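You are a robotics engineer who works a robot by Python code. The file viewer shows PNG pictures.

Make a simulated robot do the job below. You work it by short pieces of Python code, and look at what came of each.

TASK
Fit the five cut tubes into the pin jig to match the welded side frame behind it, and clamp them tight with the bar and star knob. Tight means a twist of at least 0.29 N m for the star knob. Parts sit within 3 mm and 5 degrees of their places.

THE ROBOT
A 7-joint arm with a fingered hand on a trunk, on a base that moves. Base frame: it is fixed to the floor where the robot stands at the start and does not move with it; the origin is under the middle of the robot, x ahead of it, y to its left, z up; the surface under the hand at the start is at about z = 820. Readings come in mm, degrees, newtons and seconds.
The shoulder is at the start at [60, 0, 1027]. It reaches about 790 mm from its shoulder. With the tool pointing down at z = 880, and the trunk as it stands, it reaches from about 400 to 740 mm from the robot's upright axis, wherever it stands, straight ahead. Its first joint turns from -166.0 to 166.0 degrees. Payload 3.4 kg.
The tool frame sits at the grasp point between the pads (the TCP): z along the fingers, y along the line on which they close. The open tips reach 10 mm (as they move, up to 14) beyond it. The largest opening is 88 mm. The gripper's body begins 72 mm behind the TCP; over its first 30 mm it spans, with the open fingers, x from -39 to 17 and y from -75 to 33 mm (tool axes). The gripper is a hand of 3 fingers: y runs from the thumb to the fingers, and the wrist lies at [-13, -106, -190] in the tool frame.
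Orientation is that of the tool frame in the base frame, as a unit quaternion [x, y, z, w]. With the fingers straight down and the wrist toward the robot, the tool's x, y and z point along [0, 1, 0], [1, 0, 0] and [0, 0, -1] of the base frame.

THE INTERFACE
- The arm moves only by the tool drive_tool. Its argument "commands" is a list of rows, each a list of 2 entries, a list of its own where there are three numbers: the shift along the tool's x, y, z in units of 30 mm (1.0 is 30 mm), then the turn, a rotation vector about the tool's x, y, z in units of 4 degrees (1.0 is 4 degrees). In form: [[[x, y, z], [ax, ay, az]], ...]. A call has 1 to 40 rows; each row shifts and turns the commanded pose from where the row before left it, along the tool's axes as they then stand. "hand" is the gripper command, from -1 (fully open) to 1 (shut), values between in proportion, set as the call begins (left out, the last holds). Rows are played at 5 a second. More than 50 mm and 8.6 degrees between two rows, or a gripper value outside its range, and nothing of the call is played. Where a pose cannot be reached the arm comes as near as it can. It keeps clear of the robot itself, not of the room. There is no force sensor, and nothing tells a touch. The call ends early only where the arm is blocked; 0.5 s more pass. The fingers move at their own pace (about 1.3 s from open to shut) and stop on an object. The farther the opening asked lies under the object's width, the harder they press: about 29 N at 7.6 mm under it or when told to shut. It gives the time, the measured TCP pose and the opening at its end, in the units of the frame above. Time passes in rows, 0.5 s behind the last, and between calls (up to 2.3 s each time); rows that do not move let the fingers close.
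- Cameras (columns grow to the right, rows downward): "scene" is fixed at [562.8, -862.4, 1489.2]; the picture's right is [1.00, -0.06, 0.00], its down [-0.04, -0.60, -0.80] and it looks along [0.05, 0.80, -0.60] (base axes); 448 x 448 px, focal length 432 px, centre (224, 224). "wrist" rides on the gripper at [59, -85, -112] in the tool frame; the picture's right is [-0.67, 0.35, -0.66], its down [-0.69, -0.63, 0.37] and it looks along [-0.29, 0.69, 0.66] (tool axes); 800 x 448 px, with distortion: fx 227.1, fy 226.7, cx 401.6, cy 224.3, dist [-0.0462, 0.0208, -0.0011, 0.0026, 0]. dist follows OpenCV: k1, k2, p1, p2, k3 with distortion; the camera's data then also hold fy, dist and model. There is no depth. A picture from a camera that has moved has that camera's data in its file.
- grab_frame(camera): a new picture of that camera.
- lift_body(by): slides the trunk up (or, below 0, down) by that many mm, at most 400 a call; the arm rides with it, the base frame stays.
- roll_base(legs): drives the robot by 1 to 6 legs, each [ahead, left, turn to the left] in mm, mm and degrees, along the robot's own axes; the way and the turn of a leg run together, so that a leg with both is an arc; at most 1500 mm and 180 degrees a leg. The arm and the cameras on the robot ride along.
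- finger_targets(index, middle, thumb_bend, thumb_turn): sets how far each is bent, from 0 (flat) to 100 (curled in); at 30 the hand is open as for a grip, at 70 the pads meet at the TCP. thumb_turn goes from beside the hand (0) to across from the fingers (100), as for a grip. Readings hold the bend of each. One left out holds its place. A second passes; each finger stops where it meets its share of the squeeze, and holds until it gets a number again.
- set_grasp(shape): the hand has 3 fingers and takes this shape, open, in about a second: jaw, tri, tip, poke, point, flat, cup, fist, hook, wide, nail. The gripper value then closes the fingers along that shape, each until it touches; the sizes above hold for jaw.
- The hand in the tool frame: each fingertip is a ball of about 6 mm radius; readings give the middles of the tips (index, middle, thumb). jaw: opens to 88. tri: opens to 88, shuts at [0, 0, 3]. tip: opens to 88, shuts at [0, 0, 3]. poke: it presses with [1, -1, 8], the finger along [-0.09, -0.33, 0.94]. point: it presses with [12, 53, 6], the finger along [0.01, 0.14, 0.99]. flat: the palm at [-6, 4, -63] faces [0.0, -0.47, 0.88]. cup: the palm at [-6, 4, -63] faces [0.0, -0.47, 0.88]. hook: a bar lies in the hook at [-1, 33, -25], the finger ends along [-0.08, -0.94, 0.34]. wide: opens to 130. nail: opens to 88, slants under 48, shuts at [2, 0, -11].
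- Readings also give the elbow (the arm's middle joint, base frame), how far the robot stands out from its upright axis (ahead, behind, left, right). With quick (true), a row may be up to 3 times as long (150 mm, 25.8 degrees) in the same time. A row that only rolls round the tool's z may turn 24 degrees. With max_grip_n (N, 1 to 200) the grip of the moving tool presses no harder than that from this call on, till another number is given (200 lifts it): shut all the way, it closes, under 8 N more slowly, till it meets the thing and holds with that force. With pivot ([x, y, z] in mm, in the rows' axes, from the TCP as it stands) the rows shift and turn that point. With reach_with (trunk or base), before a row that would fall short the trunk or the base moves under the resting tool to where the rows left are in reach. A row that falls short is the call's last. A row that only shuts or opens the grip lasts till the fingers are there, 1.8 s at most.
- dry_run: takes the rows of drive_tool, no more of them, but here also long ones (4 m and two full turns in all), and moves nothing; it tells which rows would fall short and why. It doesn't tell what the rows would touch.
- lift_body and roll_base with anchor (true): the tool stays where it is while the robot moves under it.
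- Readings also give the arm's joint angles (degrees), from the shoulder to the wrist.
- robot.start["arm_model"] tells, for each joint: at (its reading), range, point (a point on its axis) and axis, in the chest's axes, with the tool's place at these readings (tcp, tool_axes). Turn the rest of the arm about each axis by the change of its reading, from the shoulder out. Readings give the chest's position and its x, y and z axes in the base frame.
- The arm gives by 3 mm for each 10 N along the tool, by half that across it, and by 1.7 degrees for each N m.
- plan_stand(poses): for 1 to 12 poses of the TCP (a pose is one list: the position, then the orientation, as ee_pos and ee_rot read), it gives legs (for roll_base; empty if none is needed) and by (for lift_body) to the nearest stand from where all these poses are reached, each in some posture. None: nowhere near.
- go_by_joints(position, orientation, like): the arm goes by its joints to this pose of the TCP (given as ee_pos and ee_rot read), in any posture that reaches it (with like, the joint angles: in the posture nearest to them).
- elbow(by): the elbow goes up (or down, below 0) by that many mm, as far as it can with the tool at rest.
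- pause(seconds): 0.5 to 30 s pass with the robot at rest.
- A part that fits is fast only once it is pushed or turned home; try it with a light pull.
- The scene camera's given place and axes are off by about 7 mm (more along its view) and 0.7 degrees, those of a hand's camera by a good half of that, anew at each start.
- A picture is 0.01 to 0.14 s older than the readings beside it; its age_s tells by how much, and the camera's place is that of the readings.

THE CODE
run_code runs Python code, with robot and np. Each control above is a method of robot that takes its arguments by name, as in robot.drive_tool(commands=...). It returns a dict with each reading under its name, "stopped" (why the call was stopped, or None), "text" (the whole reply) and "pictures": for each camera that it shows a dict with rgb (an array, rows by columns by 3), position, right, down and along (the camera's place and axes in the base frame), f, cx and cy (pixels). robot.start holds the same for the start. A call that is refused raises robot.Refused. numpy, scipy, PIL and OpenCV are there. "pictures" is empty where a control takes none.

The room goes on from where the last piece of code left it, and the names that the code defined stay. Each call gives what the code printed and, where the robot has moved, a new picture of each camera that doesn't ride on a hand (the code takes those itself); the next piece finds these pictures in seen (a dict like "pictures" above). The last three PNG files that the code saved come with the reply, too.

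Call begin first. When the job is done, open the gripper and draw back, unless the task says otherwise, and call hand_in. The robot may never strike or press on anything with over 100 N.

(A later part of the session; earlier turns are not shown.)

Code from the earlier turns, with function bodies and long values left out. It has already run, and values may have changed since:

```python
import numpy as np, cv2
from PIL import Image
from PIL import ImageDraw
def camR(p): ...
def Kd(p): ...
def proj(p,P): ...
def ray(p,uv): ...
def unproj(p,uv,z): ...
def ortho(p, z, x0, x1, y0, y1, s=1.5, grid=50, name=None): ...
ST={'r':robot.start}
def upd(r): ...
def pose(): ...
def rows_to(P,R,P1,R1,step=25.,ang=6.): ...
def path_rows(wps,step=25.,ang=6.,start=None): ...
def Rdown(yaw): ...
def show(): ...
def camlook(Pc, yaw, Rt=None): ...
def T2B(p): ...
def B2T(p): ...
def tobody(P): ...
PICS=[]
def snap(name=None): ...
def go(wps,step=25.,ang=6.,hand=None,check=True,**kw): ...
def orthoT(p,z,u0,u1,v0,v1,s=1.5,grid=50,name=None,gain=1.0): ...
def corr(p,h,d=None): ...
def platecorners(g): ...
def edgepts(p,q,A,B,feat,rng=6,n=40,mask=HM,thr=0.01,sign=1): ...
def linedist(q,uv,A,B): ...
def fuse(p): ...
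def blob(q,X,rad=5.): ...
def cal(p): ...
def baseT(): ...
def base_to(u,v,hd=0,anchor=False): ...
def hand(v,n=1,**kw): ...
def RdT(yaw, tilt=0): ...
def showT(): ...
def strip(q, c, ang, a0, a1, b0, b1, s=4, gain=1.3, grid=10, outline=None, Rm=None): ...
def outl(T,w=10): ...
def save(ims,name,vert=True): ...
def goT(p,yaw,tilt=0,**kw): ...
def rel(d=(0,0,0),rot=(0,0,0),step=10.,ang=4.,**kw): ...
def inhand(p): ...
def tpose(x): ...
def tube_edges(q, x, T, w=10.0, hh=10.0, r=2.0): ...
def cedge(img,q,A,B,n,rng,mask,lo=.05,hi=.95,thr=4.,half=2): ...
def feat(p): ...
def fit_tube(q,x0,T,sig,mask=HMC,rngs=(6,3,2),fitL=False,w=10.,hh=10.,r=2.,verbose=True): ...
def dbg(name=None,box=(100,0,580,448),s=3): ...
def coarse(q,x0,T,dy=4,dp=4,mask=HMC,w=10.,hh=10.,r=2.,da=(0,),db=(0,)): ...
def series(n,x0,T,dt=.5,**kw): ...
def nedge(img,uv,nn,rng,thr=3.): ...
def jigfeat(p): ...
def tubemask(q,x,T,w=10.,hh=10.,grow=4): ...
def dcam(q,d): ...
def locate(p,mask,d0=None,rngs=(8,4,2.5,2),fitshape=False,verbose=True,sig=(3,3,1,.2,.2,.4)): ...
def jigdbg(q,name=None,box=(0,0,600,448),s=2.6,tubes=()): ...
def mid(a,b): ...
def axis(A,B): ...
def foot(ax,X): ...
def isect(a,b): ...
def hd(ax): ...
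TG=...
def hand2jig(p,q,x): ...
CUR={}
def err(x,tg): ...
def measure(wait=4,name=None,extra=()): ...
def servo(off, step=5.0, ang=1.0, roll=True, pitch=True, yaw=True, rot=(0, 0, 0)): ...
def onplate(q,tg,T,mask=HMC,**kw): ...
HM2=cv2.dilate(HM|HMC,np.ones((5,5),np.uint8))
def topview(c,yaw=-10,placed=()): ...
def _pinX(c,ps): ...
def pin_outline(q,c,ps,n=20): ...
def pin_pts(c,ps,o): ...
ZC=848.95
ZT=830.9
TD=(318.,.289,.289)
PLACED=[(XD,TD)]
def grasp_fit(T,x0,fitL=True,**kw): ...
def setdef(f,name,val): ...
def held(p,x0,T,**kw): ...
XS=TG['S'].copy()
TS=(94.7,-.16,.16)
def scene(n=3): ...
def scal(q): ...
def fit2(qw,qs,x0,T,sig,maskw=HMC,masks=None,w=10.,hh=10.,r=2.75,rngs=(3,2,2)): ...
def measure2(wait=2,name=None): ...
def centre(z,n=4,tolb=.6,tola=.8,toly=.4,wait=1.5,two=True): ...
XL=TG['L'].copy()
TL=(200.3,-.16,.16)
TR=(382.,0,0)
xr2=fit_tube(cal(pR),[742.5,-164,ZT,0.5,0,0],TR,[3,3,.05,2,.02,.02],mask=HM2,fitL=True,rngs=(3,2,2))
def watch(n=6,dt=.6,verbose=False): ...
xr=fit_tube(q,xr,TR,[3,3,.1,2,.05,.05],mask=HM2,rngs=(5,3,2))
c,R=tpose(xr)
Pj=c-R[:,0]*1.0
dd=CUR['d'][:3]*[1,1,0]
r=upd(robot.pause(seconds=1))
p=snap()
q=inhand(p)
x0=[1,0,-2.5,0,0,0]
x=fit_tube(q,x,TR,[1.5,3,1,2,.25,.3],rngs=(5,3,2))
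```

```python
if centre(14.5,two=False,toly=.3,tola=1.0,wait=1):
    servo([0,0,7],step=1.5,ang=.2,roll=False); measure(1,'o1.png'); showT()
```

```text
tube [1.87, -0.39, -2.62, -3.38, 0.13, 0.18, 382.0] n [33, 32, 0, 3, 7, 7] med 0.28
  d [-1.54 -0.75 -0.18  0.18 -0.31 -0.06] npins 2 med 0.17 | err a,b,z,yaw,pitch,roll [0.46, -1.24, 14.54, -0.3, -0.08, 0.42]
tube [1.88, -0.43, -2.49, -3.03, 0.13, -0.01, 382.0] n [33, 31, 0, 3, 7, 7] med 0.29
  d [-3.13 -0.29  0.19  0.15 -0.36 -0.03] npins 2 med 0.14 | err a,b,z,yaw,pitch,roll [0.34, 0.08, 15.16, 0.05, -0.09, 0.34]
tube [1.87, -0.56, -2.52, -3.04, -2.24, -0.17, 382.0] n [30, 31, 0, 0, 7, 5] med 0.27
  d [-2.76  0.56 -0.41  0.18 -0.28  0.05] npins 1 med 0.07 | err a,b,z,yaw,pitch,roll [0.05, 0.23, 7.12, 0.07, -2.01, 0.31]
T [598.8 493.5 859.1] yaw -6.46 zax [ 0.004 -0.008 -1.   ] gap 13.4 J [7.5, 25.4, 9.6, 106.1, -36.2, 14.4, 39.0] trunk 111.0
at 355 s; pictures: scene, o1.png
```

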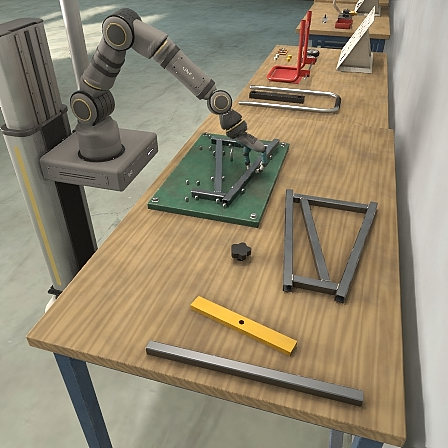

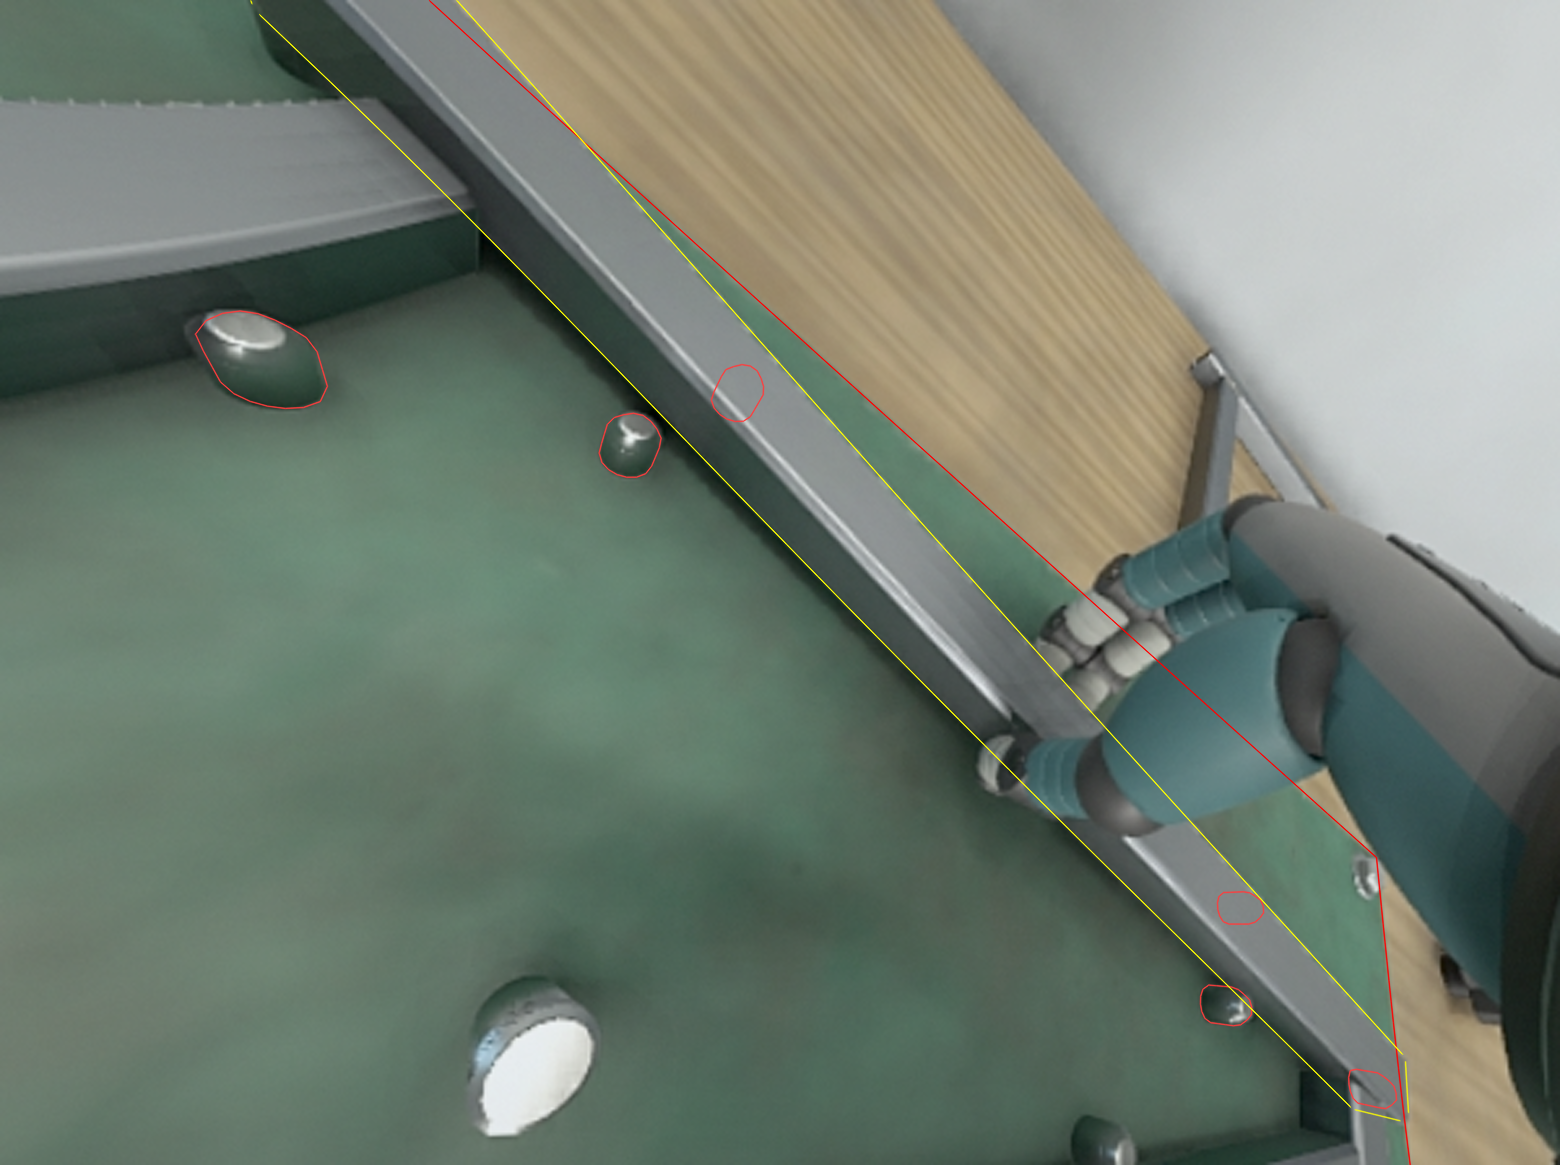

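```python
sq=scene(3); x2=fit2(CUR['q'],scal(sq),CUR['xj'],TR,[1,1,1,2,2,.3]); 
a=dbg(box=(205,125,295,215),s=10); b=cv2.resize(sq['rgb'][125:170,245:290],None,fx=20,fy=20,interpolation=cv2.INTER_CUBIC)
save([a,b],'s.png',False)
save([cv2.resize((255*(k['rgb'][0:130,60:280]/255.)**.55).astype(np.uint8),None,fx=5,fy=5,interpolation=cv2.INTER_CUBIC) for k in PICS[-2:]],'o1.png')
```

```text
two-view err [-1.09, 0.54, 6.71, -0.16, -1.69, 0.27] scene offs [0.05 0.13] [40, 40, 0, 0, 0, 0]
at 355 s; pictures: s.png, o1.png
```

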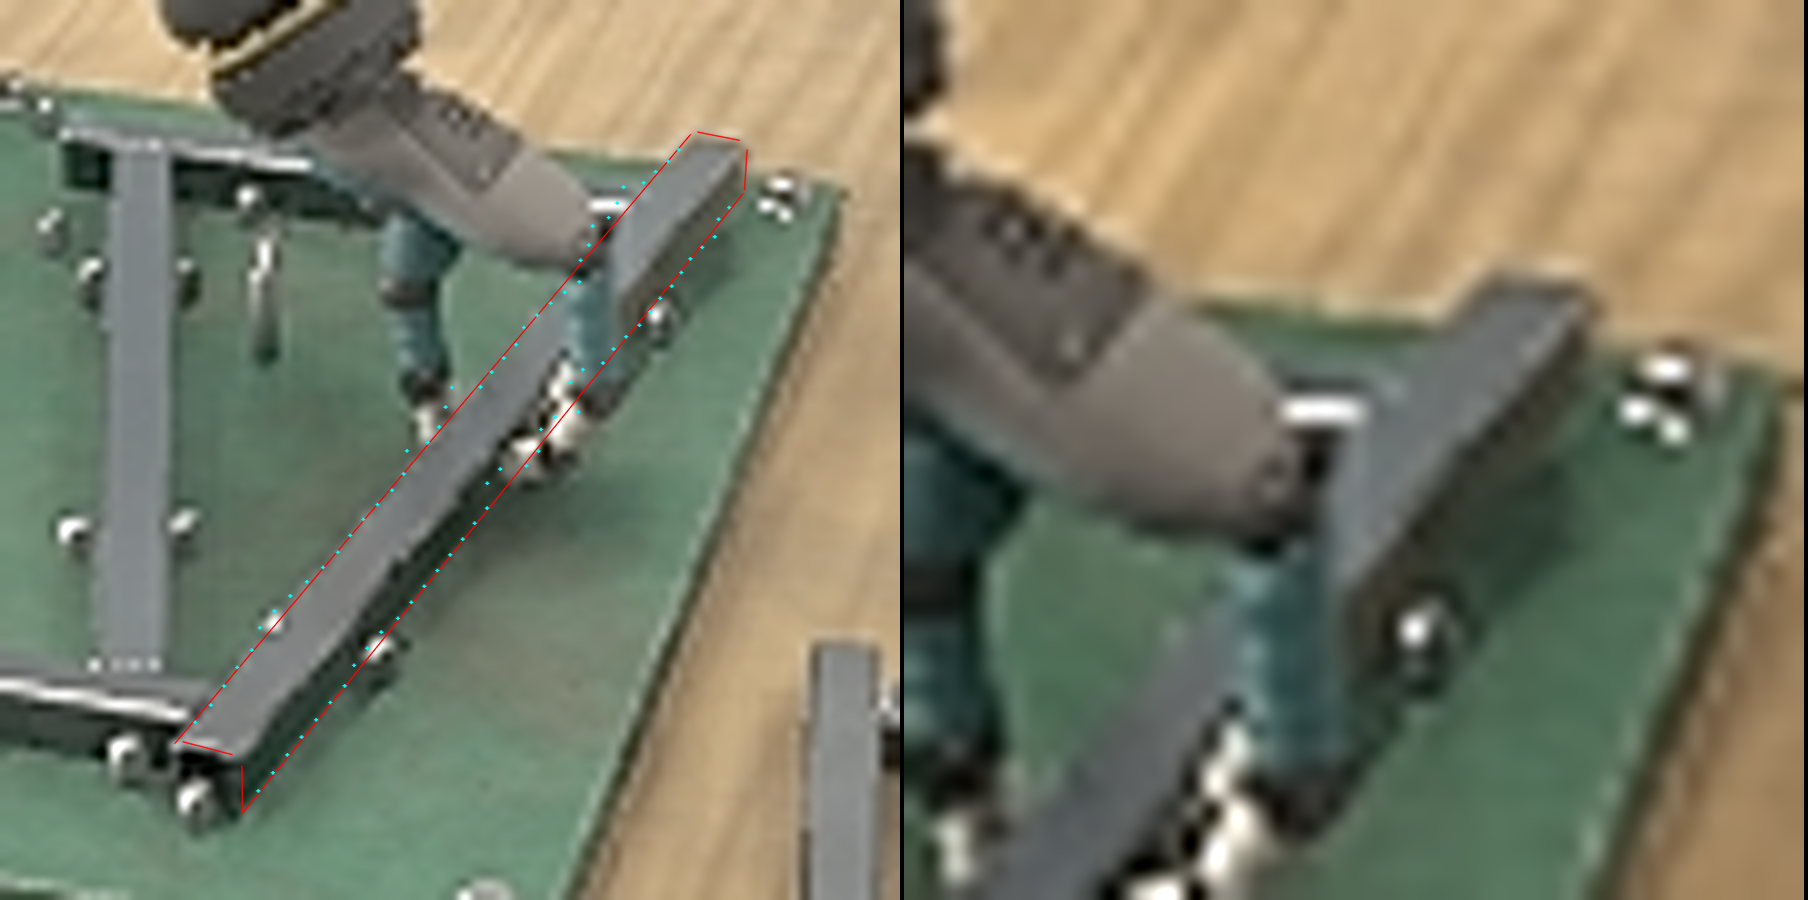

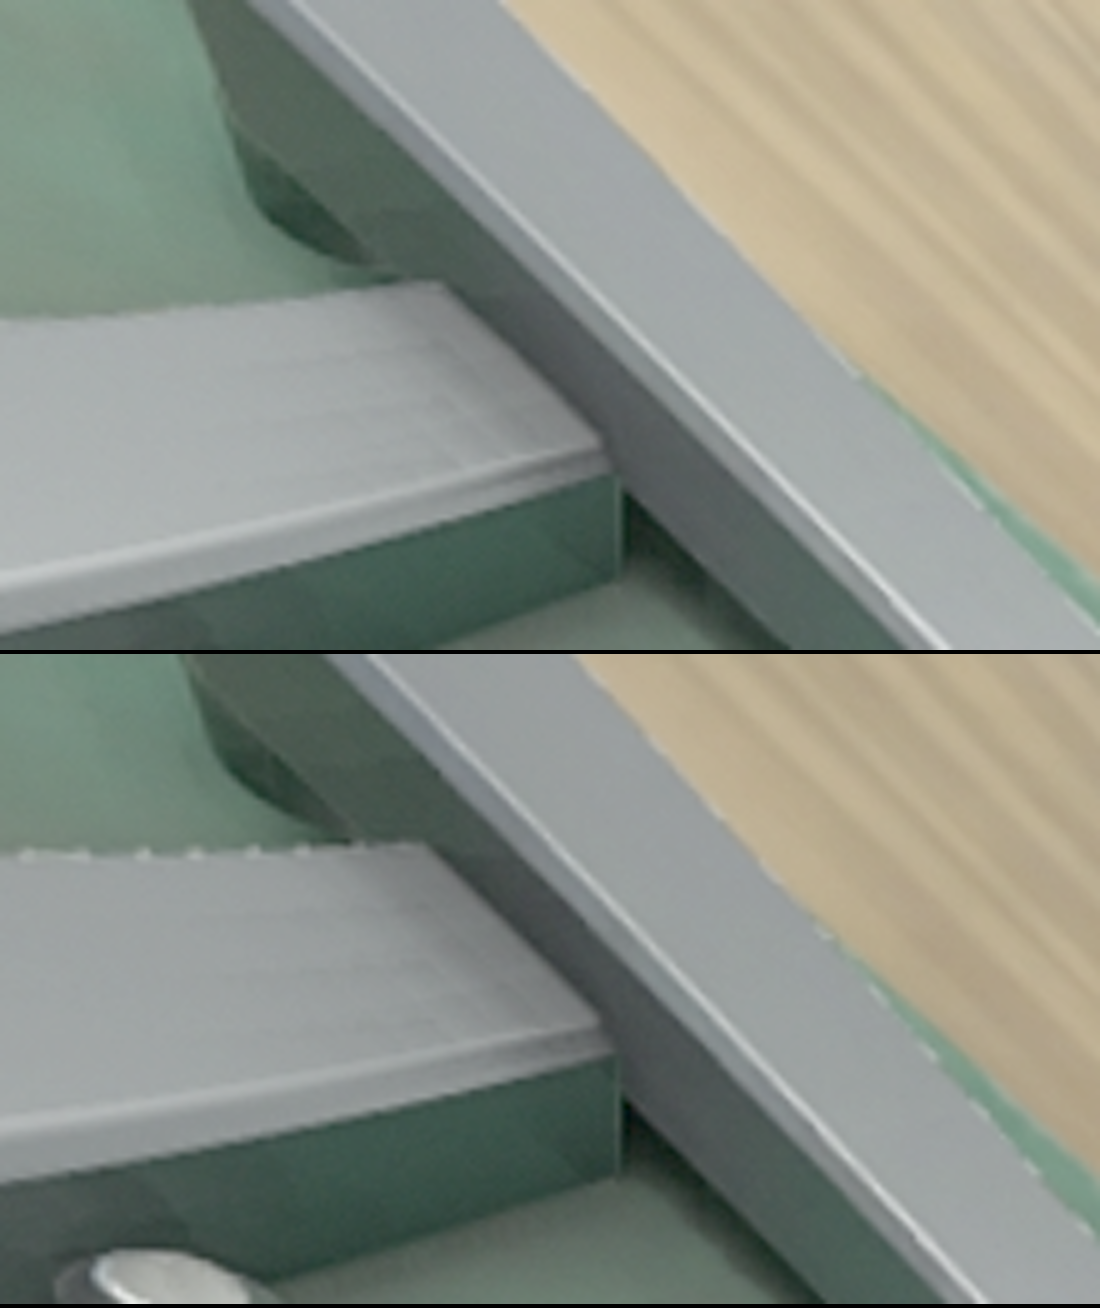

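```python
RF=tpose(TG['F'])[1]
rel(RF@[1.0,-.5,-1],rot=np.array(RF@[0,-1,0])*1.5,step=1,ang=.4); measure(1)
rel(RF@[0,0,-2.5],step=1); measure(1); showT()
```

```text
tube [1.84, -0.49, -2.67, -2.84, -3.14, -0.12, 382.0] n [30, 31, 0, 0, 7, 5] med 0.19
  d [-1.67 -0.14 -0.32  0.17 -0.29  0.07] npins 1 med 0.02 | err a,b,z,yaw,pitch,roll [0.75, 0.27, 5.65, 0.34, -1.84, 0.31]
tube [1.8, -0.54, -2.83, -2.86, -2.3, 0.07, 382.0] n [27, 31, 0, 0, 7, 4] med 0.32
  d [-1.81 -0.32 -0.29  0.15 -0.29  0.09] npins 0 med 0.02 | err a,b,z,yaw,pitch,roll [0.28, 0.06, 3.06, 0.35, -0.99, 0.49]
T [597.9 493.9 855.2] yaw -6.40 zax [-0.001 -0.027 -1.   ] gap 13.4 J [5.3, 25.7, 7.6, 106.1, -37.8, 14.4, 40.7] trunk 111.0
at 359 s; pictures: scene
```

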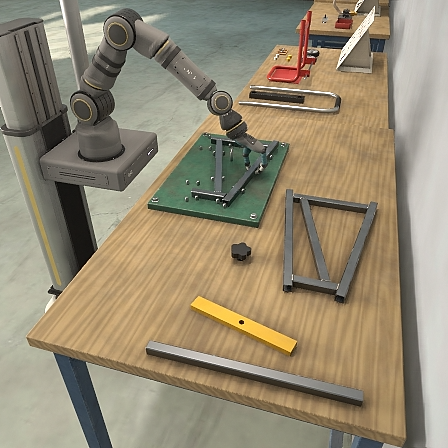

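```python
rel([0,0,-3.6],step=1); measure(1); showT()
x=onplate(CUR['q'],TG['F'],TR); dbg('o1.png',box=(0,0,600,448),s=2.4)
```

```text
tube [1.86, -0.45, -2.43, -2.97, -1.61, -0.29, 382.0] n [27, 32, 0, 0, 7, 5] med 0.26
  d [-1.62 -0.28 -0.28  0.15 -0.29  0.12] npins 0 med 0.01 | err a,b,z,yaw,pitch,roll [1.15, -0.13, 0.32, 0.26, -0.36, 0.19]
T [597.7 493.5 851.7] yaw -6.40 zax [ 0.    -0.026 -1.   ] gap 13.3 J [4.6, 26.1, 6.8, 106.2, -38.3, 13.9, 41.4] trunk 111.0
tube [596.0, 494.01, 848.95, -99.56, -0.0, -0.0, 382.0] n [27, 29, 0, 0, 7, 5] med 0.36
   on plate err [-1.13, 0.1, 0.0, -0.04, -0.0, -0.0]
at 361 s; pictures: scene, o1.png
```

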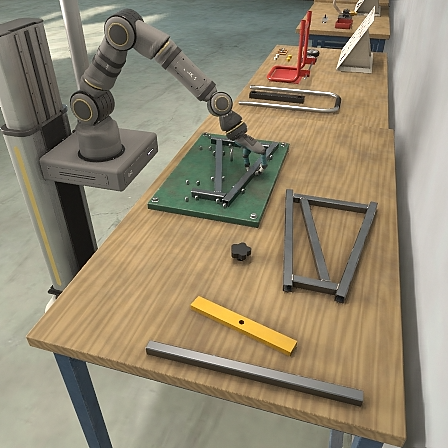

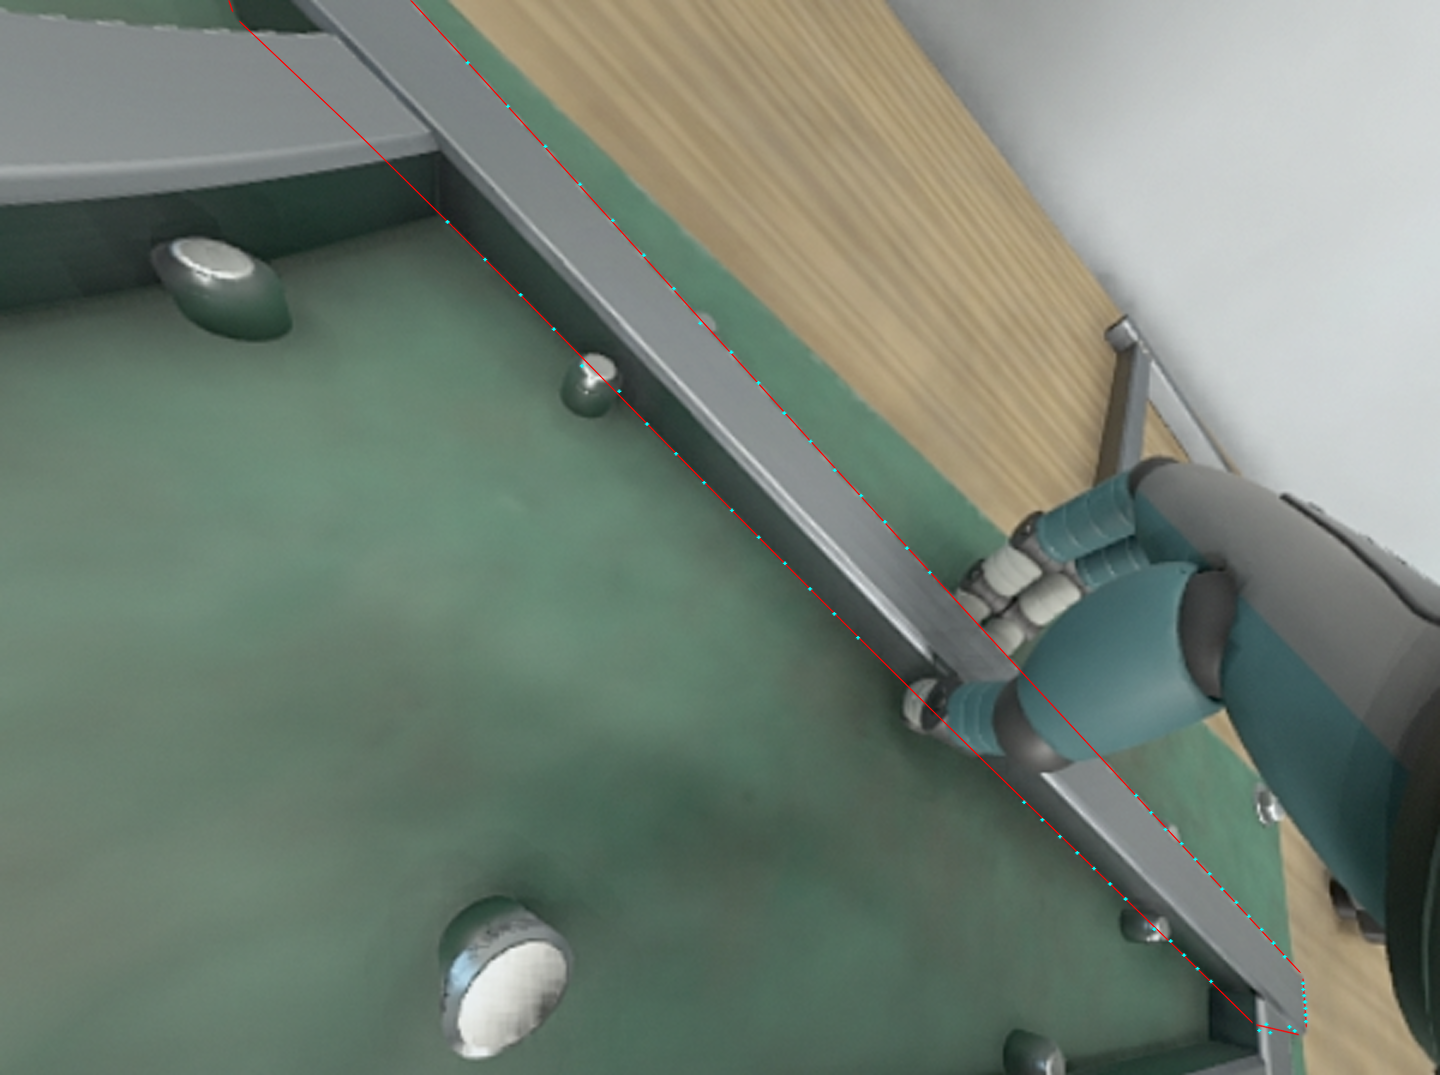

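```python
rel([0,0,-.5],step=1)
r=upd(robot.finger_targets(index=53,middle=53,thumb_bend=54)); print(r['finger_gap'])
rel([0,0,90],step=15); r=hand(0.0,1); showT(); print(r['shape'])
XF=TG['F'].copy(); PLACED.append((XF,TR))
def overlay(q,name,z=None,s=3.2,tg=('D','S','L','F','N')):
    im=orthoT(q,ZC+10 if z is None else z,350,680,255,735,s,grid=0,gain=1.25); d=ImageDraw.Draw(im,'RGBA')
    for k in tg:
        T={'D':TD,'S':TS,'L':TL,'F':TR,'N':TR}[k]; c,R=tpose(TG[k]); pts=[c+R@[a,b,0] for a,b in outl(T)]
        pts=[((735-P[1])*s,(680-P[0])*s) for P in pts]; d.line(pts+pts[:1],fill=(255,0,0,150))
    im.save(name)
q1=topview([560,580,1100],-15,PLACED); overlay(q1,'o1.png')
q2=topview([530,290,1100],-15,PLACED); overlay(q2,'o2.png')
```

```text
34.9
T [596.9 493.1 940.7] yaw -6.56 zax [-0.001 -0.027 -1.   ] gap 42.0 J [14.7, 17.2, 18.4, 101.4, -25.2, 27.4, 26.3] trunk 111.0
jaw
jig d [-0.82 -1.7  -0.41 -0.13 -0.35 -0.05] edges [(1, 27), (2, 30), (3, 20)] pins ['nA1', 'nA2', 'nB1', 'nB2', 'nS1'] med 0.19 
jig d [-1.29  0.18 -0.41  0.03 -0.24 -0.13] edges [(0, 6), (1, 26), (2, 24), (3, 29)] pins ['nA1', 'nA2', 'nB1', 'nB2', 'nS1'] med 0.16
at 370 s; pictures: scene, o1.png, w.png, o2.png
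```

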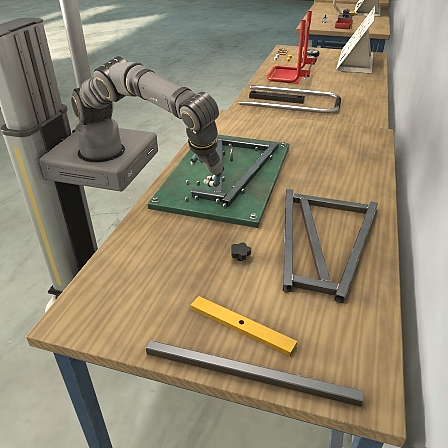

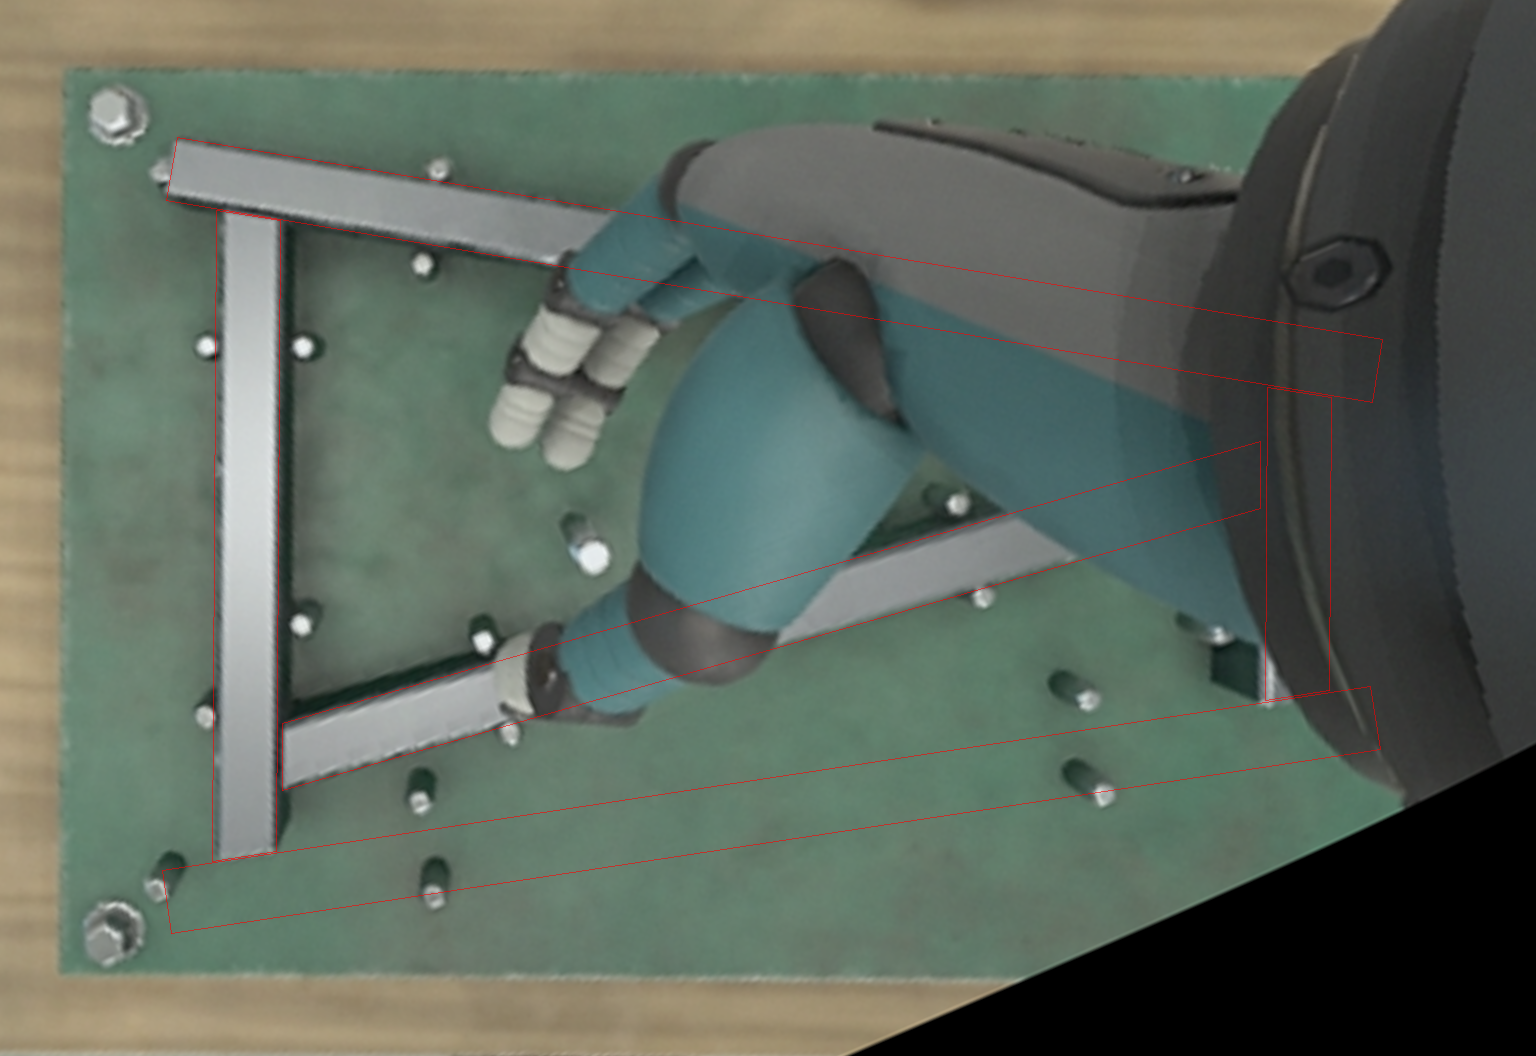

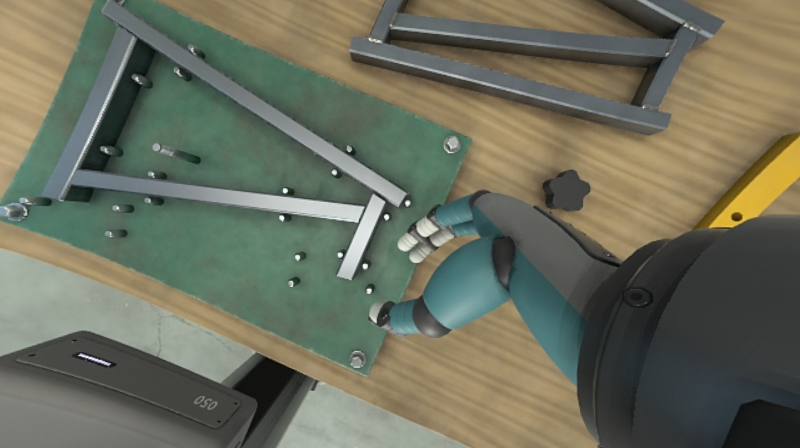

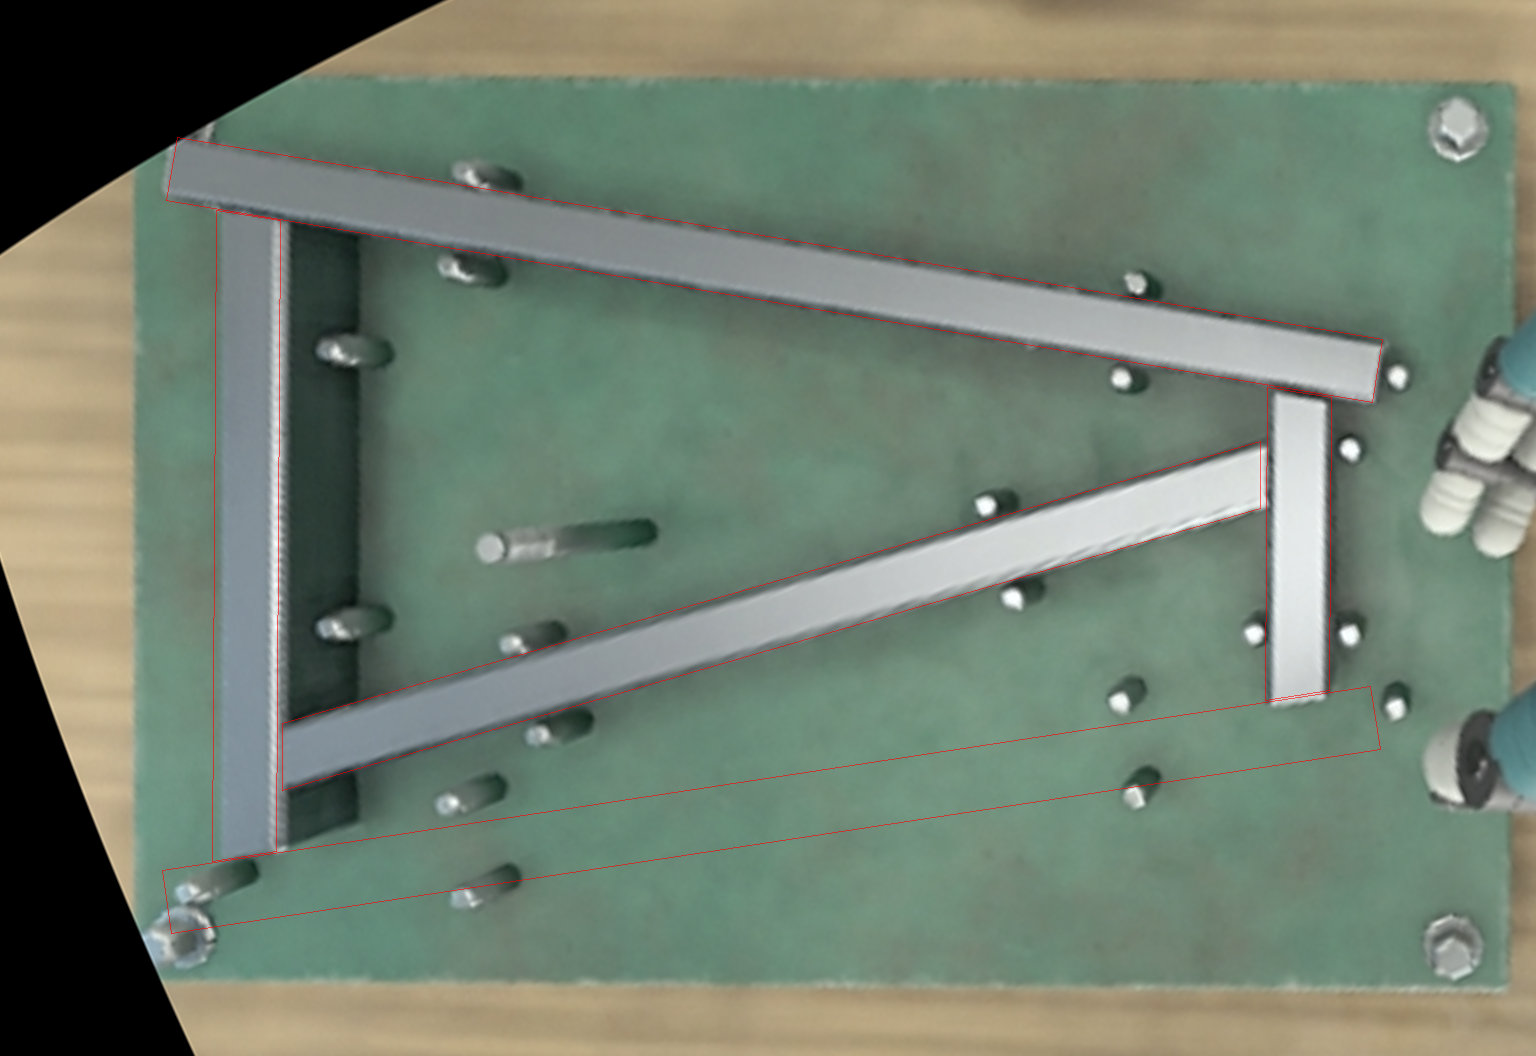

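```python
XL[0]-=.9; XS[0]-=1.0
upd(robot.lift_body(by=ST['r']['trunk travel left (down, up)'][1]-1))
base_to(35,190); base_to(190,185); showT()
go([(T2B([680,0,1020]),RdT(-45)),(T2B([740,-160,940]),RdT(-89.4)),(T2B([743,-165,900]),RdT(-89.4))],ang=7); showT()
p=snap('w.png')
xl=coarse(cal(p),xr2[:6],TR,1,0,mask=HM2,da=(-3,0,3),db=(-4,-2,0,2,4))
xl=fit_tube(cal(p),xl,TR,[3,3,.05,2,.02,.02],mask=HM2,fitL=True,rngs=(5,3,2))
save([strip(cal(p),xl[:3]+[0,0,10],xl[3],-210,210,-35,35,3.6,outline=outl((xl[6],0,0)))],'o1.png')
```

```text
base [ 31.  202.1   0. ]
base [187.8 184.3   0.3]
T [ 661.   -24.9 1061.5] yaw -5.52 zax [-0.599  0.462 -0.654] gap 42.6 J [42.6, 52.4, 21.0, 44.5, -1.1, 96.8, -6.6] trunk 0.0
T [ 744.2 -165.6  898.4] yaw -89.35 zax [-0.001 -0.004 -1.   ] gap 42.6 J [22.3, 63.6, -9.0, 54.4, -33.4, 50.0, 83.3] trunk 0.0
tube [742.85, -166.4, 830.89, 0.53, -0.0, -0.0, 378.51] n [29, 32, 7, 7, 7, 7] med 0.26
at 380 s; pictures: scene, w.png, o1.png
```

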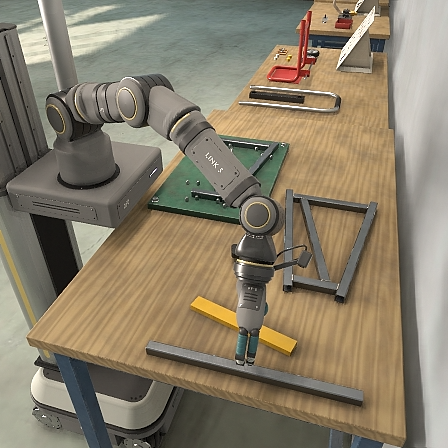

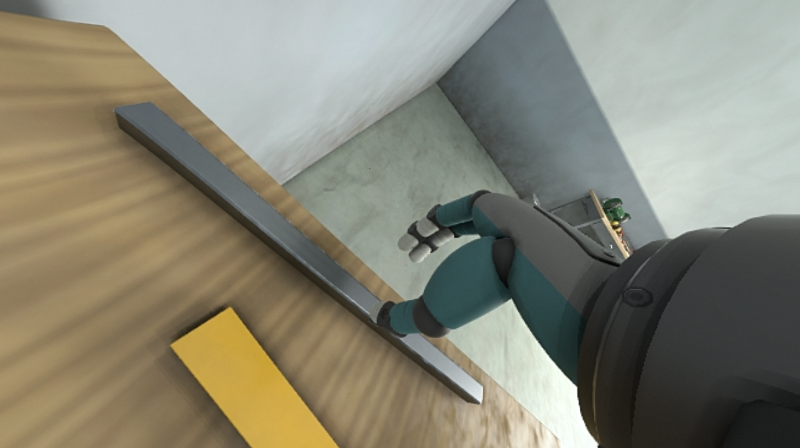

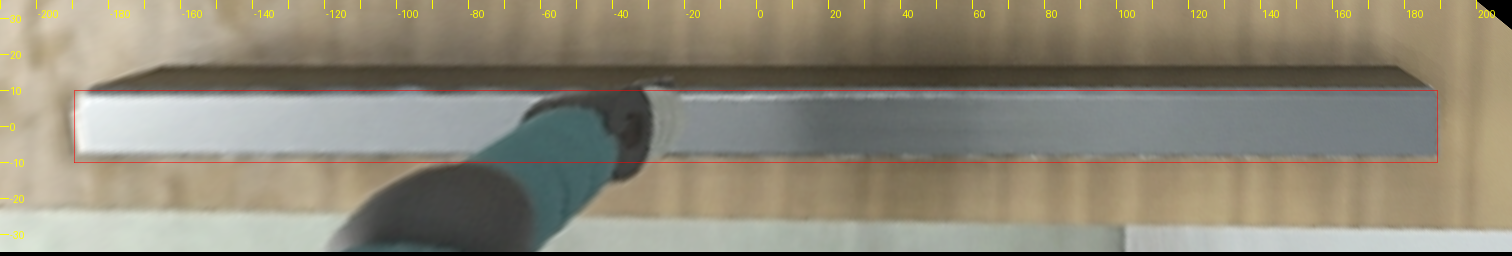

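```python
goT([744.2,-167,855],-89.5,step=12); goT([744.2,-167,833],-89.5,step=6); showT()
r=hand(0.35,2)
r=upd(robot.finger_targets(index=64,middle=64,thumb_bend=64)); print(r['bend'],r['fingertips'],r['finger_gap'])
Pg=B2T(pose()[0]); zr=ZT-Pg[2]
upd(robot.pause(seconds=1)); p=snap(); pgR=p; q=inhand(p)
x0=[Pg[0]-742.4,0,zr,0,0,0]; print(x0)
x=coarse(q,x0,TR,2,0,db=(-1,0,1)); x=fit_tube(q,x,TR,[1,3,.7,2,.25,.3],rngs=(5,3,2)); dbg('o1.png',box=(0,0,600,448),s=2.4)
CUR.update(xg=x.copy(),x=x.copy(),T=TR,tg=TG['N'],pitch=None,d=np.zeros(6))
rel([0,0,15],step=3); ys=watch(3,1,True)
```

```text
T [ 745.2 -167.6  830.7] yaw -89.82 zax [ 0.007  0.007 -1.   ] gap 42.6 J [22.4, 73.7, -10.0, 48.6, -33.0, 46.5, 86.6] trunk 0.0
[65.0, 65.0, 63.0, 100.0] [[4.6, 11.5, 3.0], [-9.3, 11.8, 2.1], [0.4, -16.2, 3.4]] 13.0
[np.float64(2.8835218315838347), 0, np.float64(0.5000000000001137), 0, 0, 0]
tube [3.1, -0.55, -1.56, 0.11, 0.48, 0.15, 382.0] n [30, 30, 0, 3, 7, 7] med 0.53
388.4 [2.99, -0.33, -0.06, -1.03, 0.71, -0.06] [[4.6, 11.5, 3.0], [-9.3, 11.8, 2.1], [0.4, -16.2, 3.4]] 13.1 [65.0, 66.0, 62.0, 100.0]
389.4 [2.85, -0.55, -1.64, -1.13, 2.09, 0.72] [[4.6, 11.5, 3.0], [-9.3, 11.8, 2.1], [0.4, -16.2, 3.4]] 13.1 [65.0, 66.0, 62.0, 100.0]
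390.4 [3.11, 0.1, -0.23, -1.35, 1.25, 0.12] [[4.6, 11.5, 3.0], [-9.3, 11.8, 2.1], [0.4, -16.2, 3.4]] 13.1 [65.0, 66.0, 62.0, 100.0]
yaw [-1.03 -1.13 -1.35] pitch [0.71 2.09 1.25]
at 390 s; pictures: scene, o1.png
```

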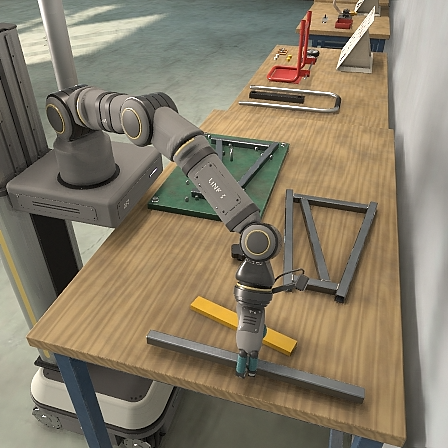

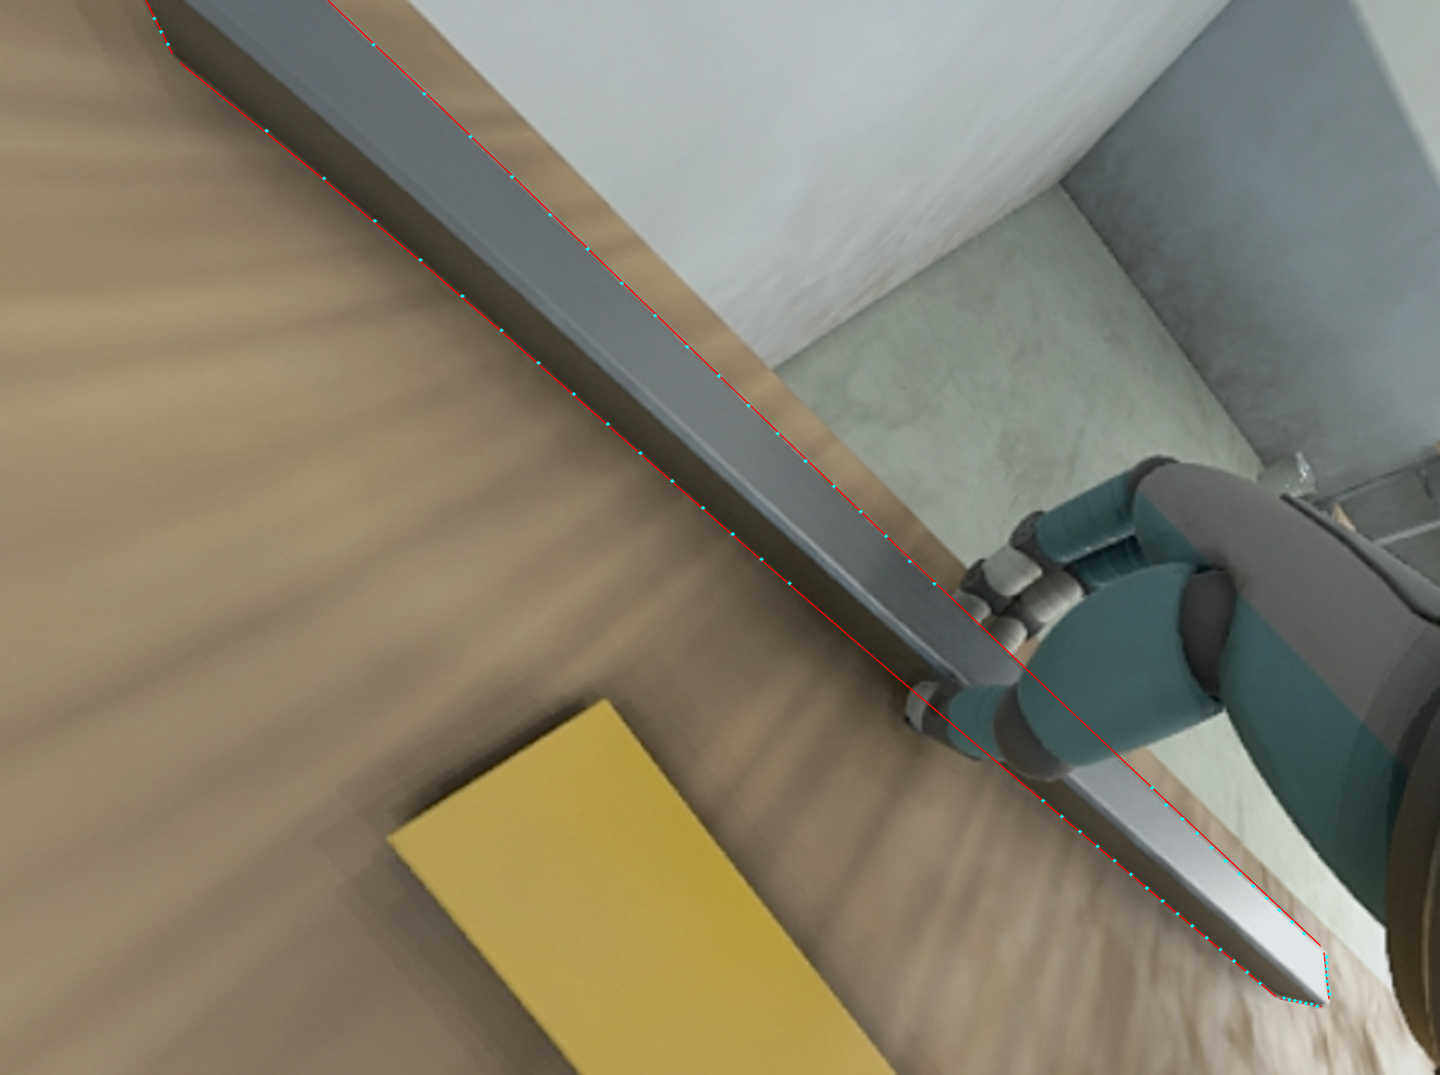

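```python
p=PICS[-1]; x=CUR['xg']
save([strip(inhand(k),[x[0],x[1],x[2]+10],0,-200,260,-28,35,3.3,gain=1.5,outline=outl(TR)) for k in (pgR,p)],'o2.png')
CUR['x']=x.copy(); CUR['x'][4]=4; xx=held(p,CUR['x'],TR)
sq=scene(2); Image.fromarray(cv2.resize(sq['rgb'][310:420,135:375],None,fx=6,fy=6,interpolation=cv2.INTER_CUBIC)).save('s.png')
save([cv2.resize(k['rgb'][210:330,350:480],None,fx=6,fy=6,interpolation=cv2.INTER_CUBIC) for k in (pgR,p)],'o1.png',False)
```

```text
tube [2.85, -0.54, -1.79, -1.15, 2.16, 0.89, 382.0] n [31, 31, 0, 6, 7, 7] med 0.38
at 390 s; pictures: o2.png, s.png, o1.png
```

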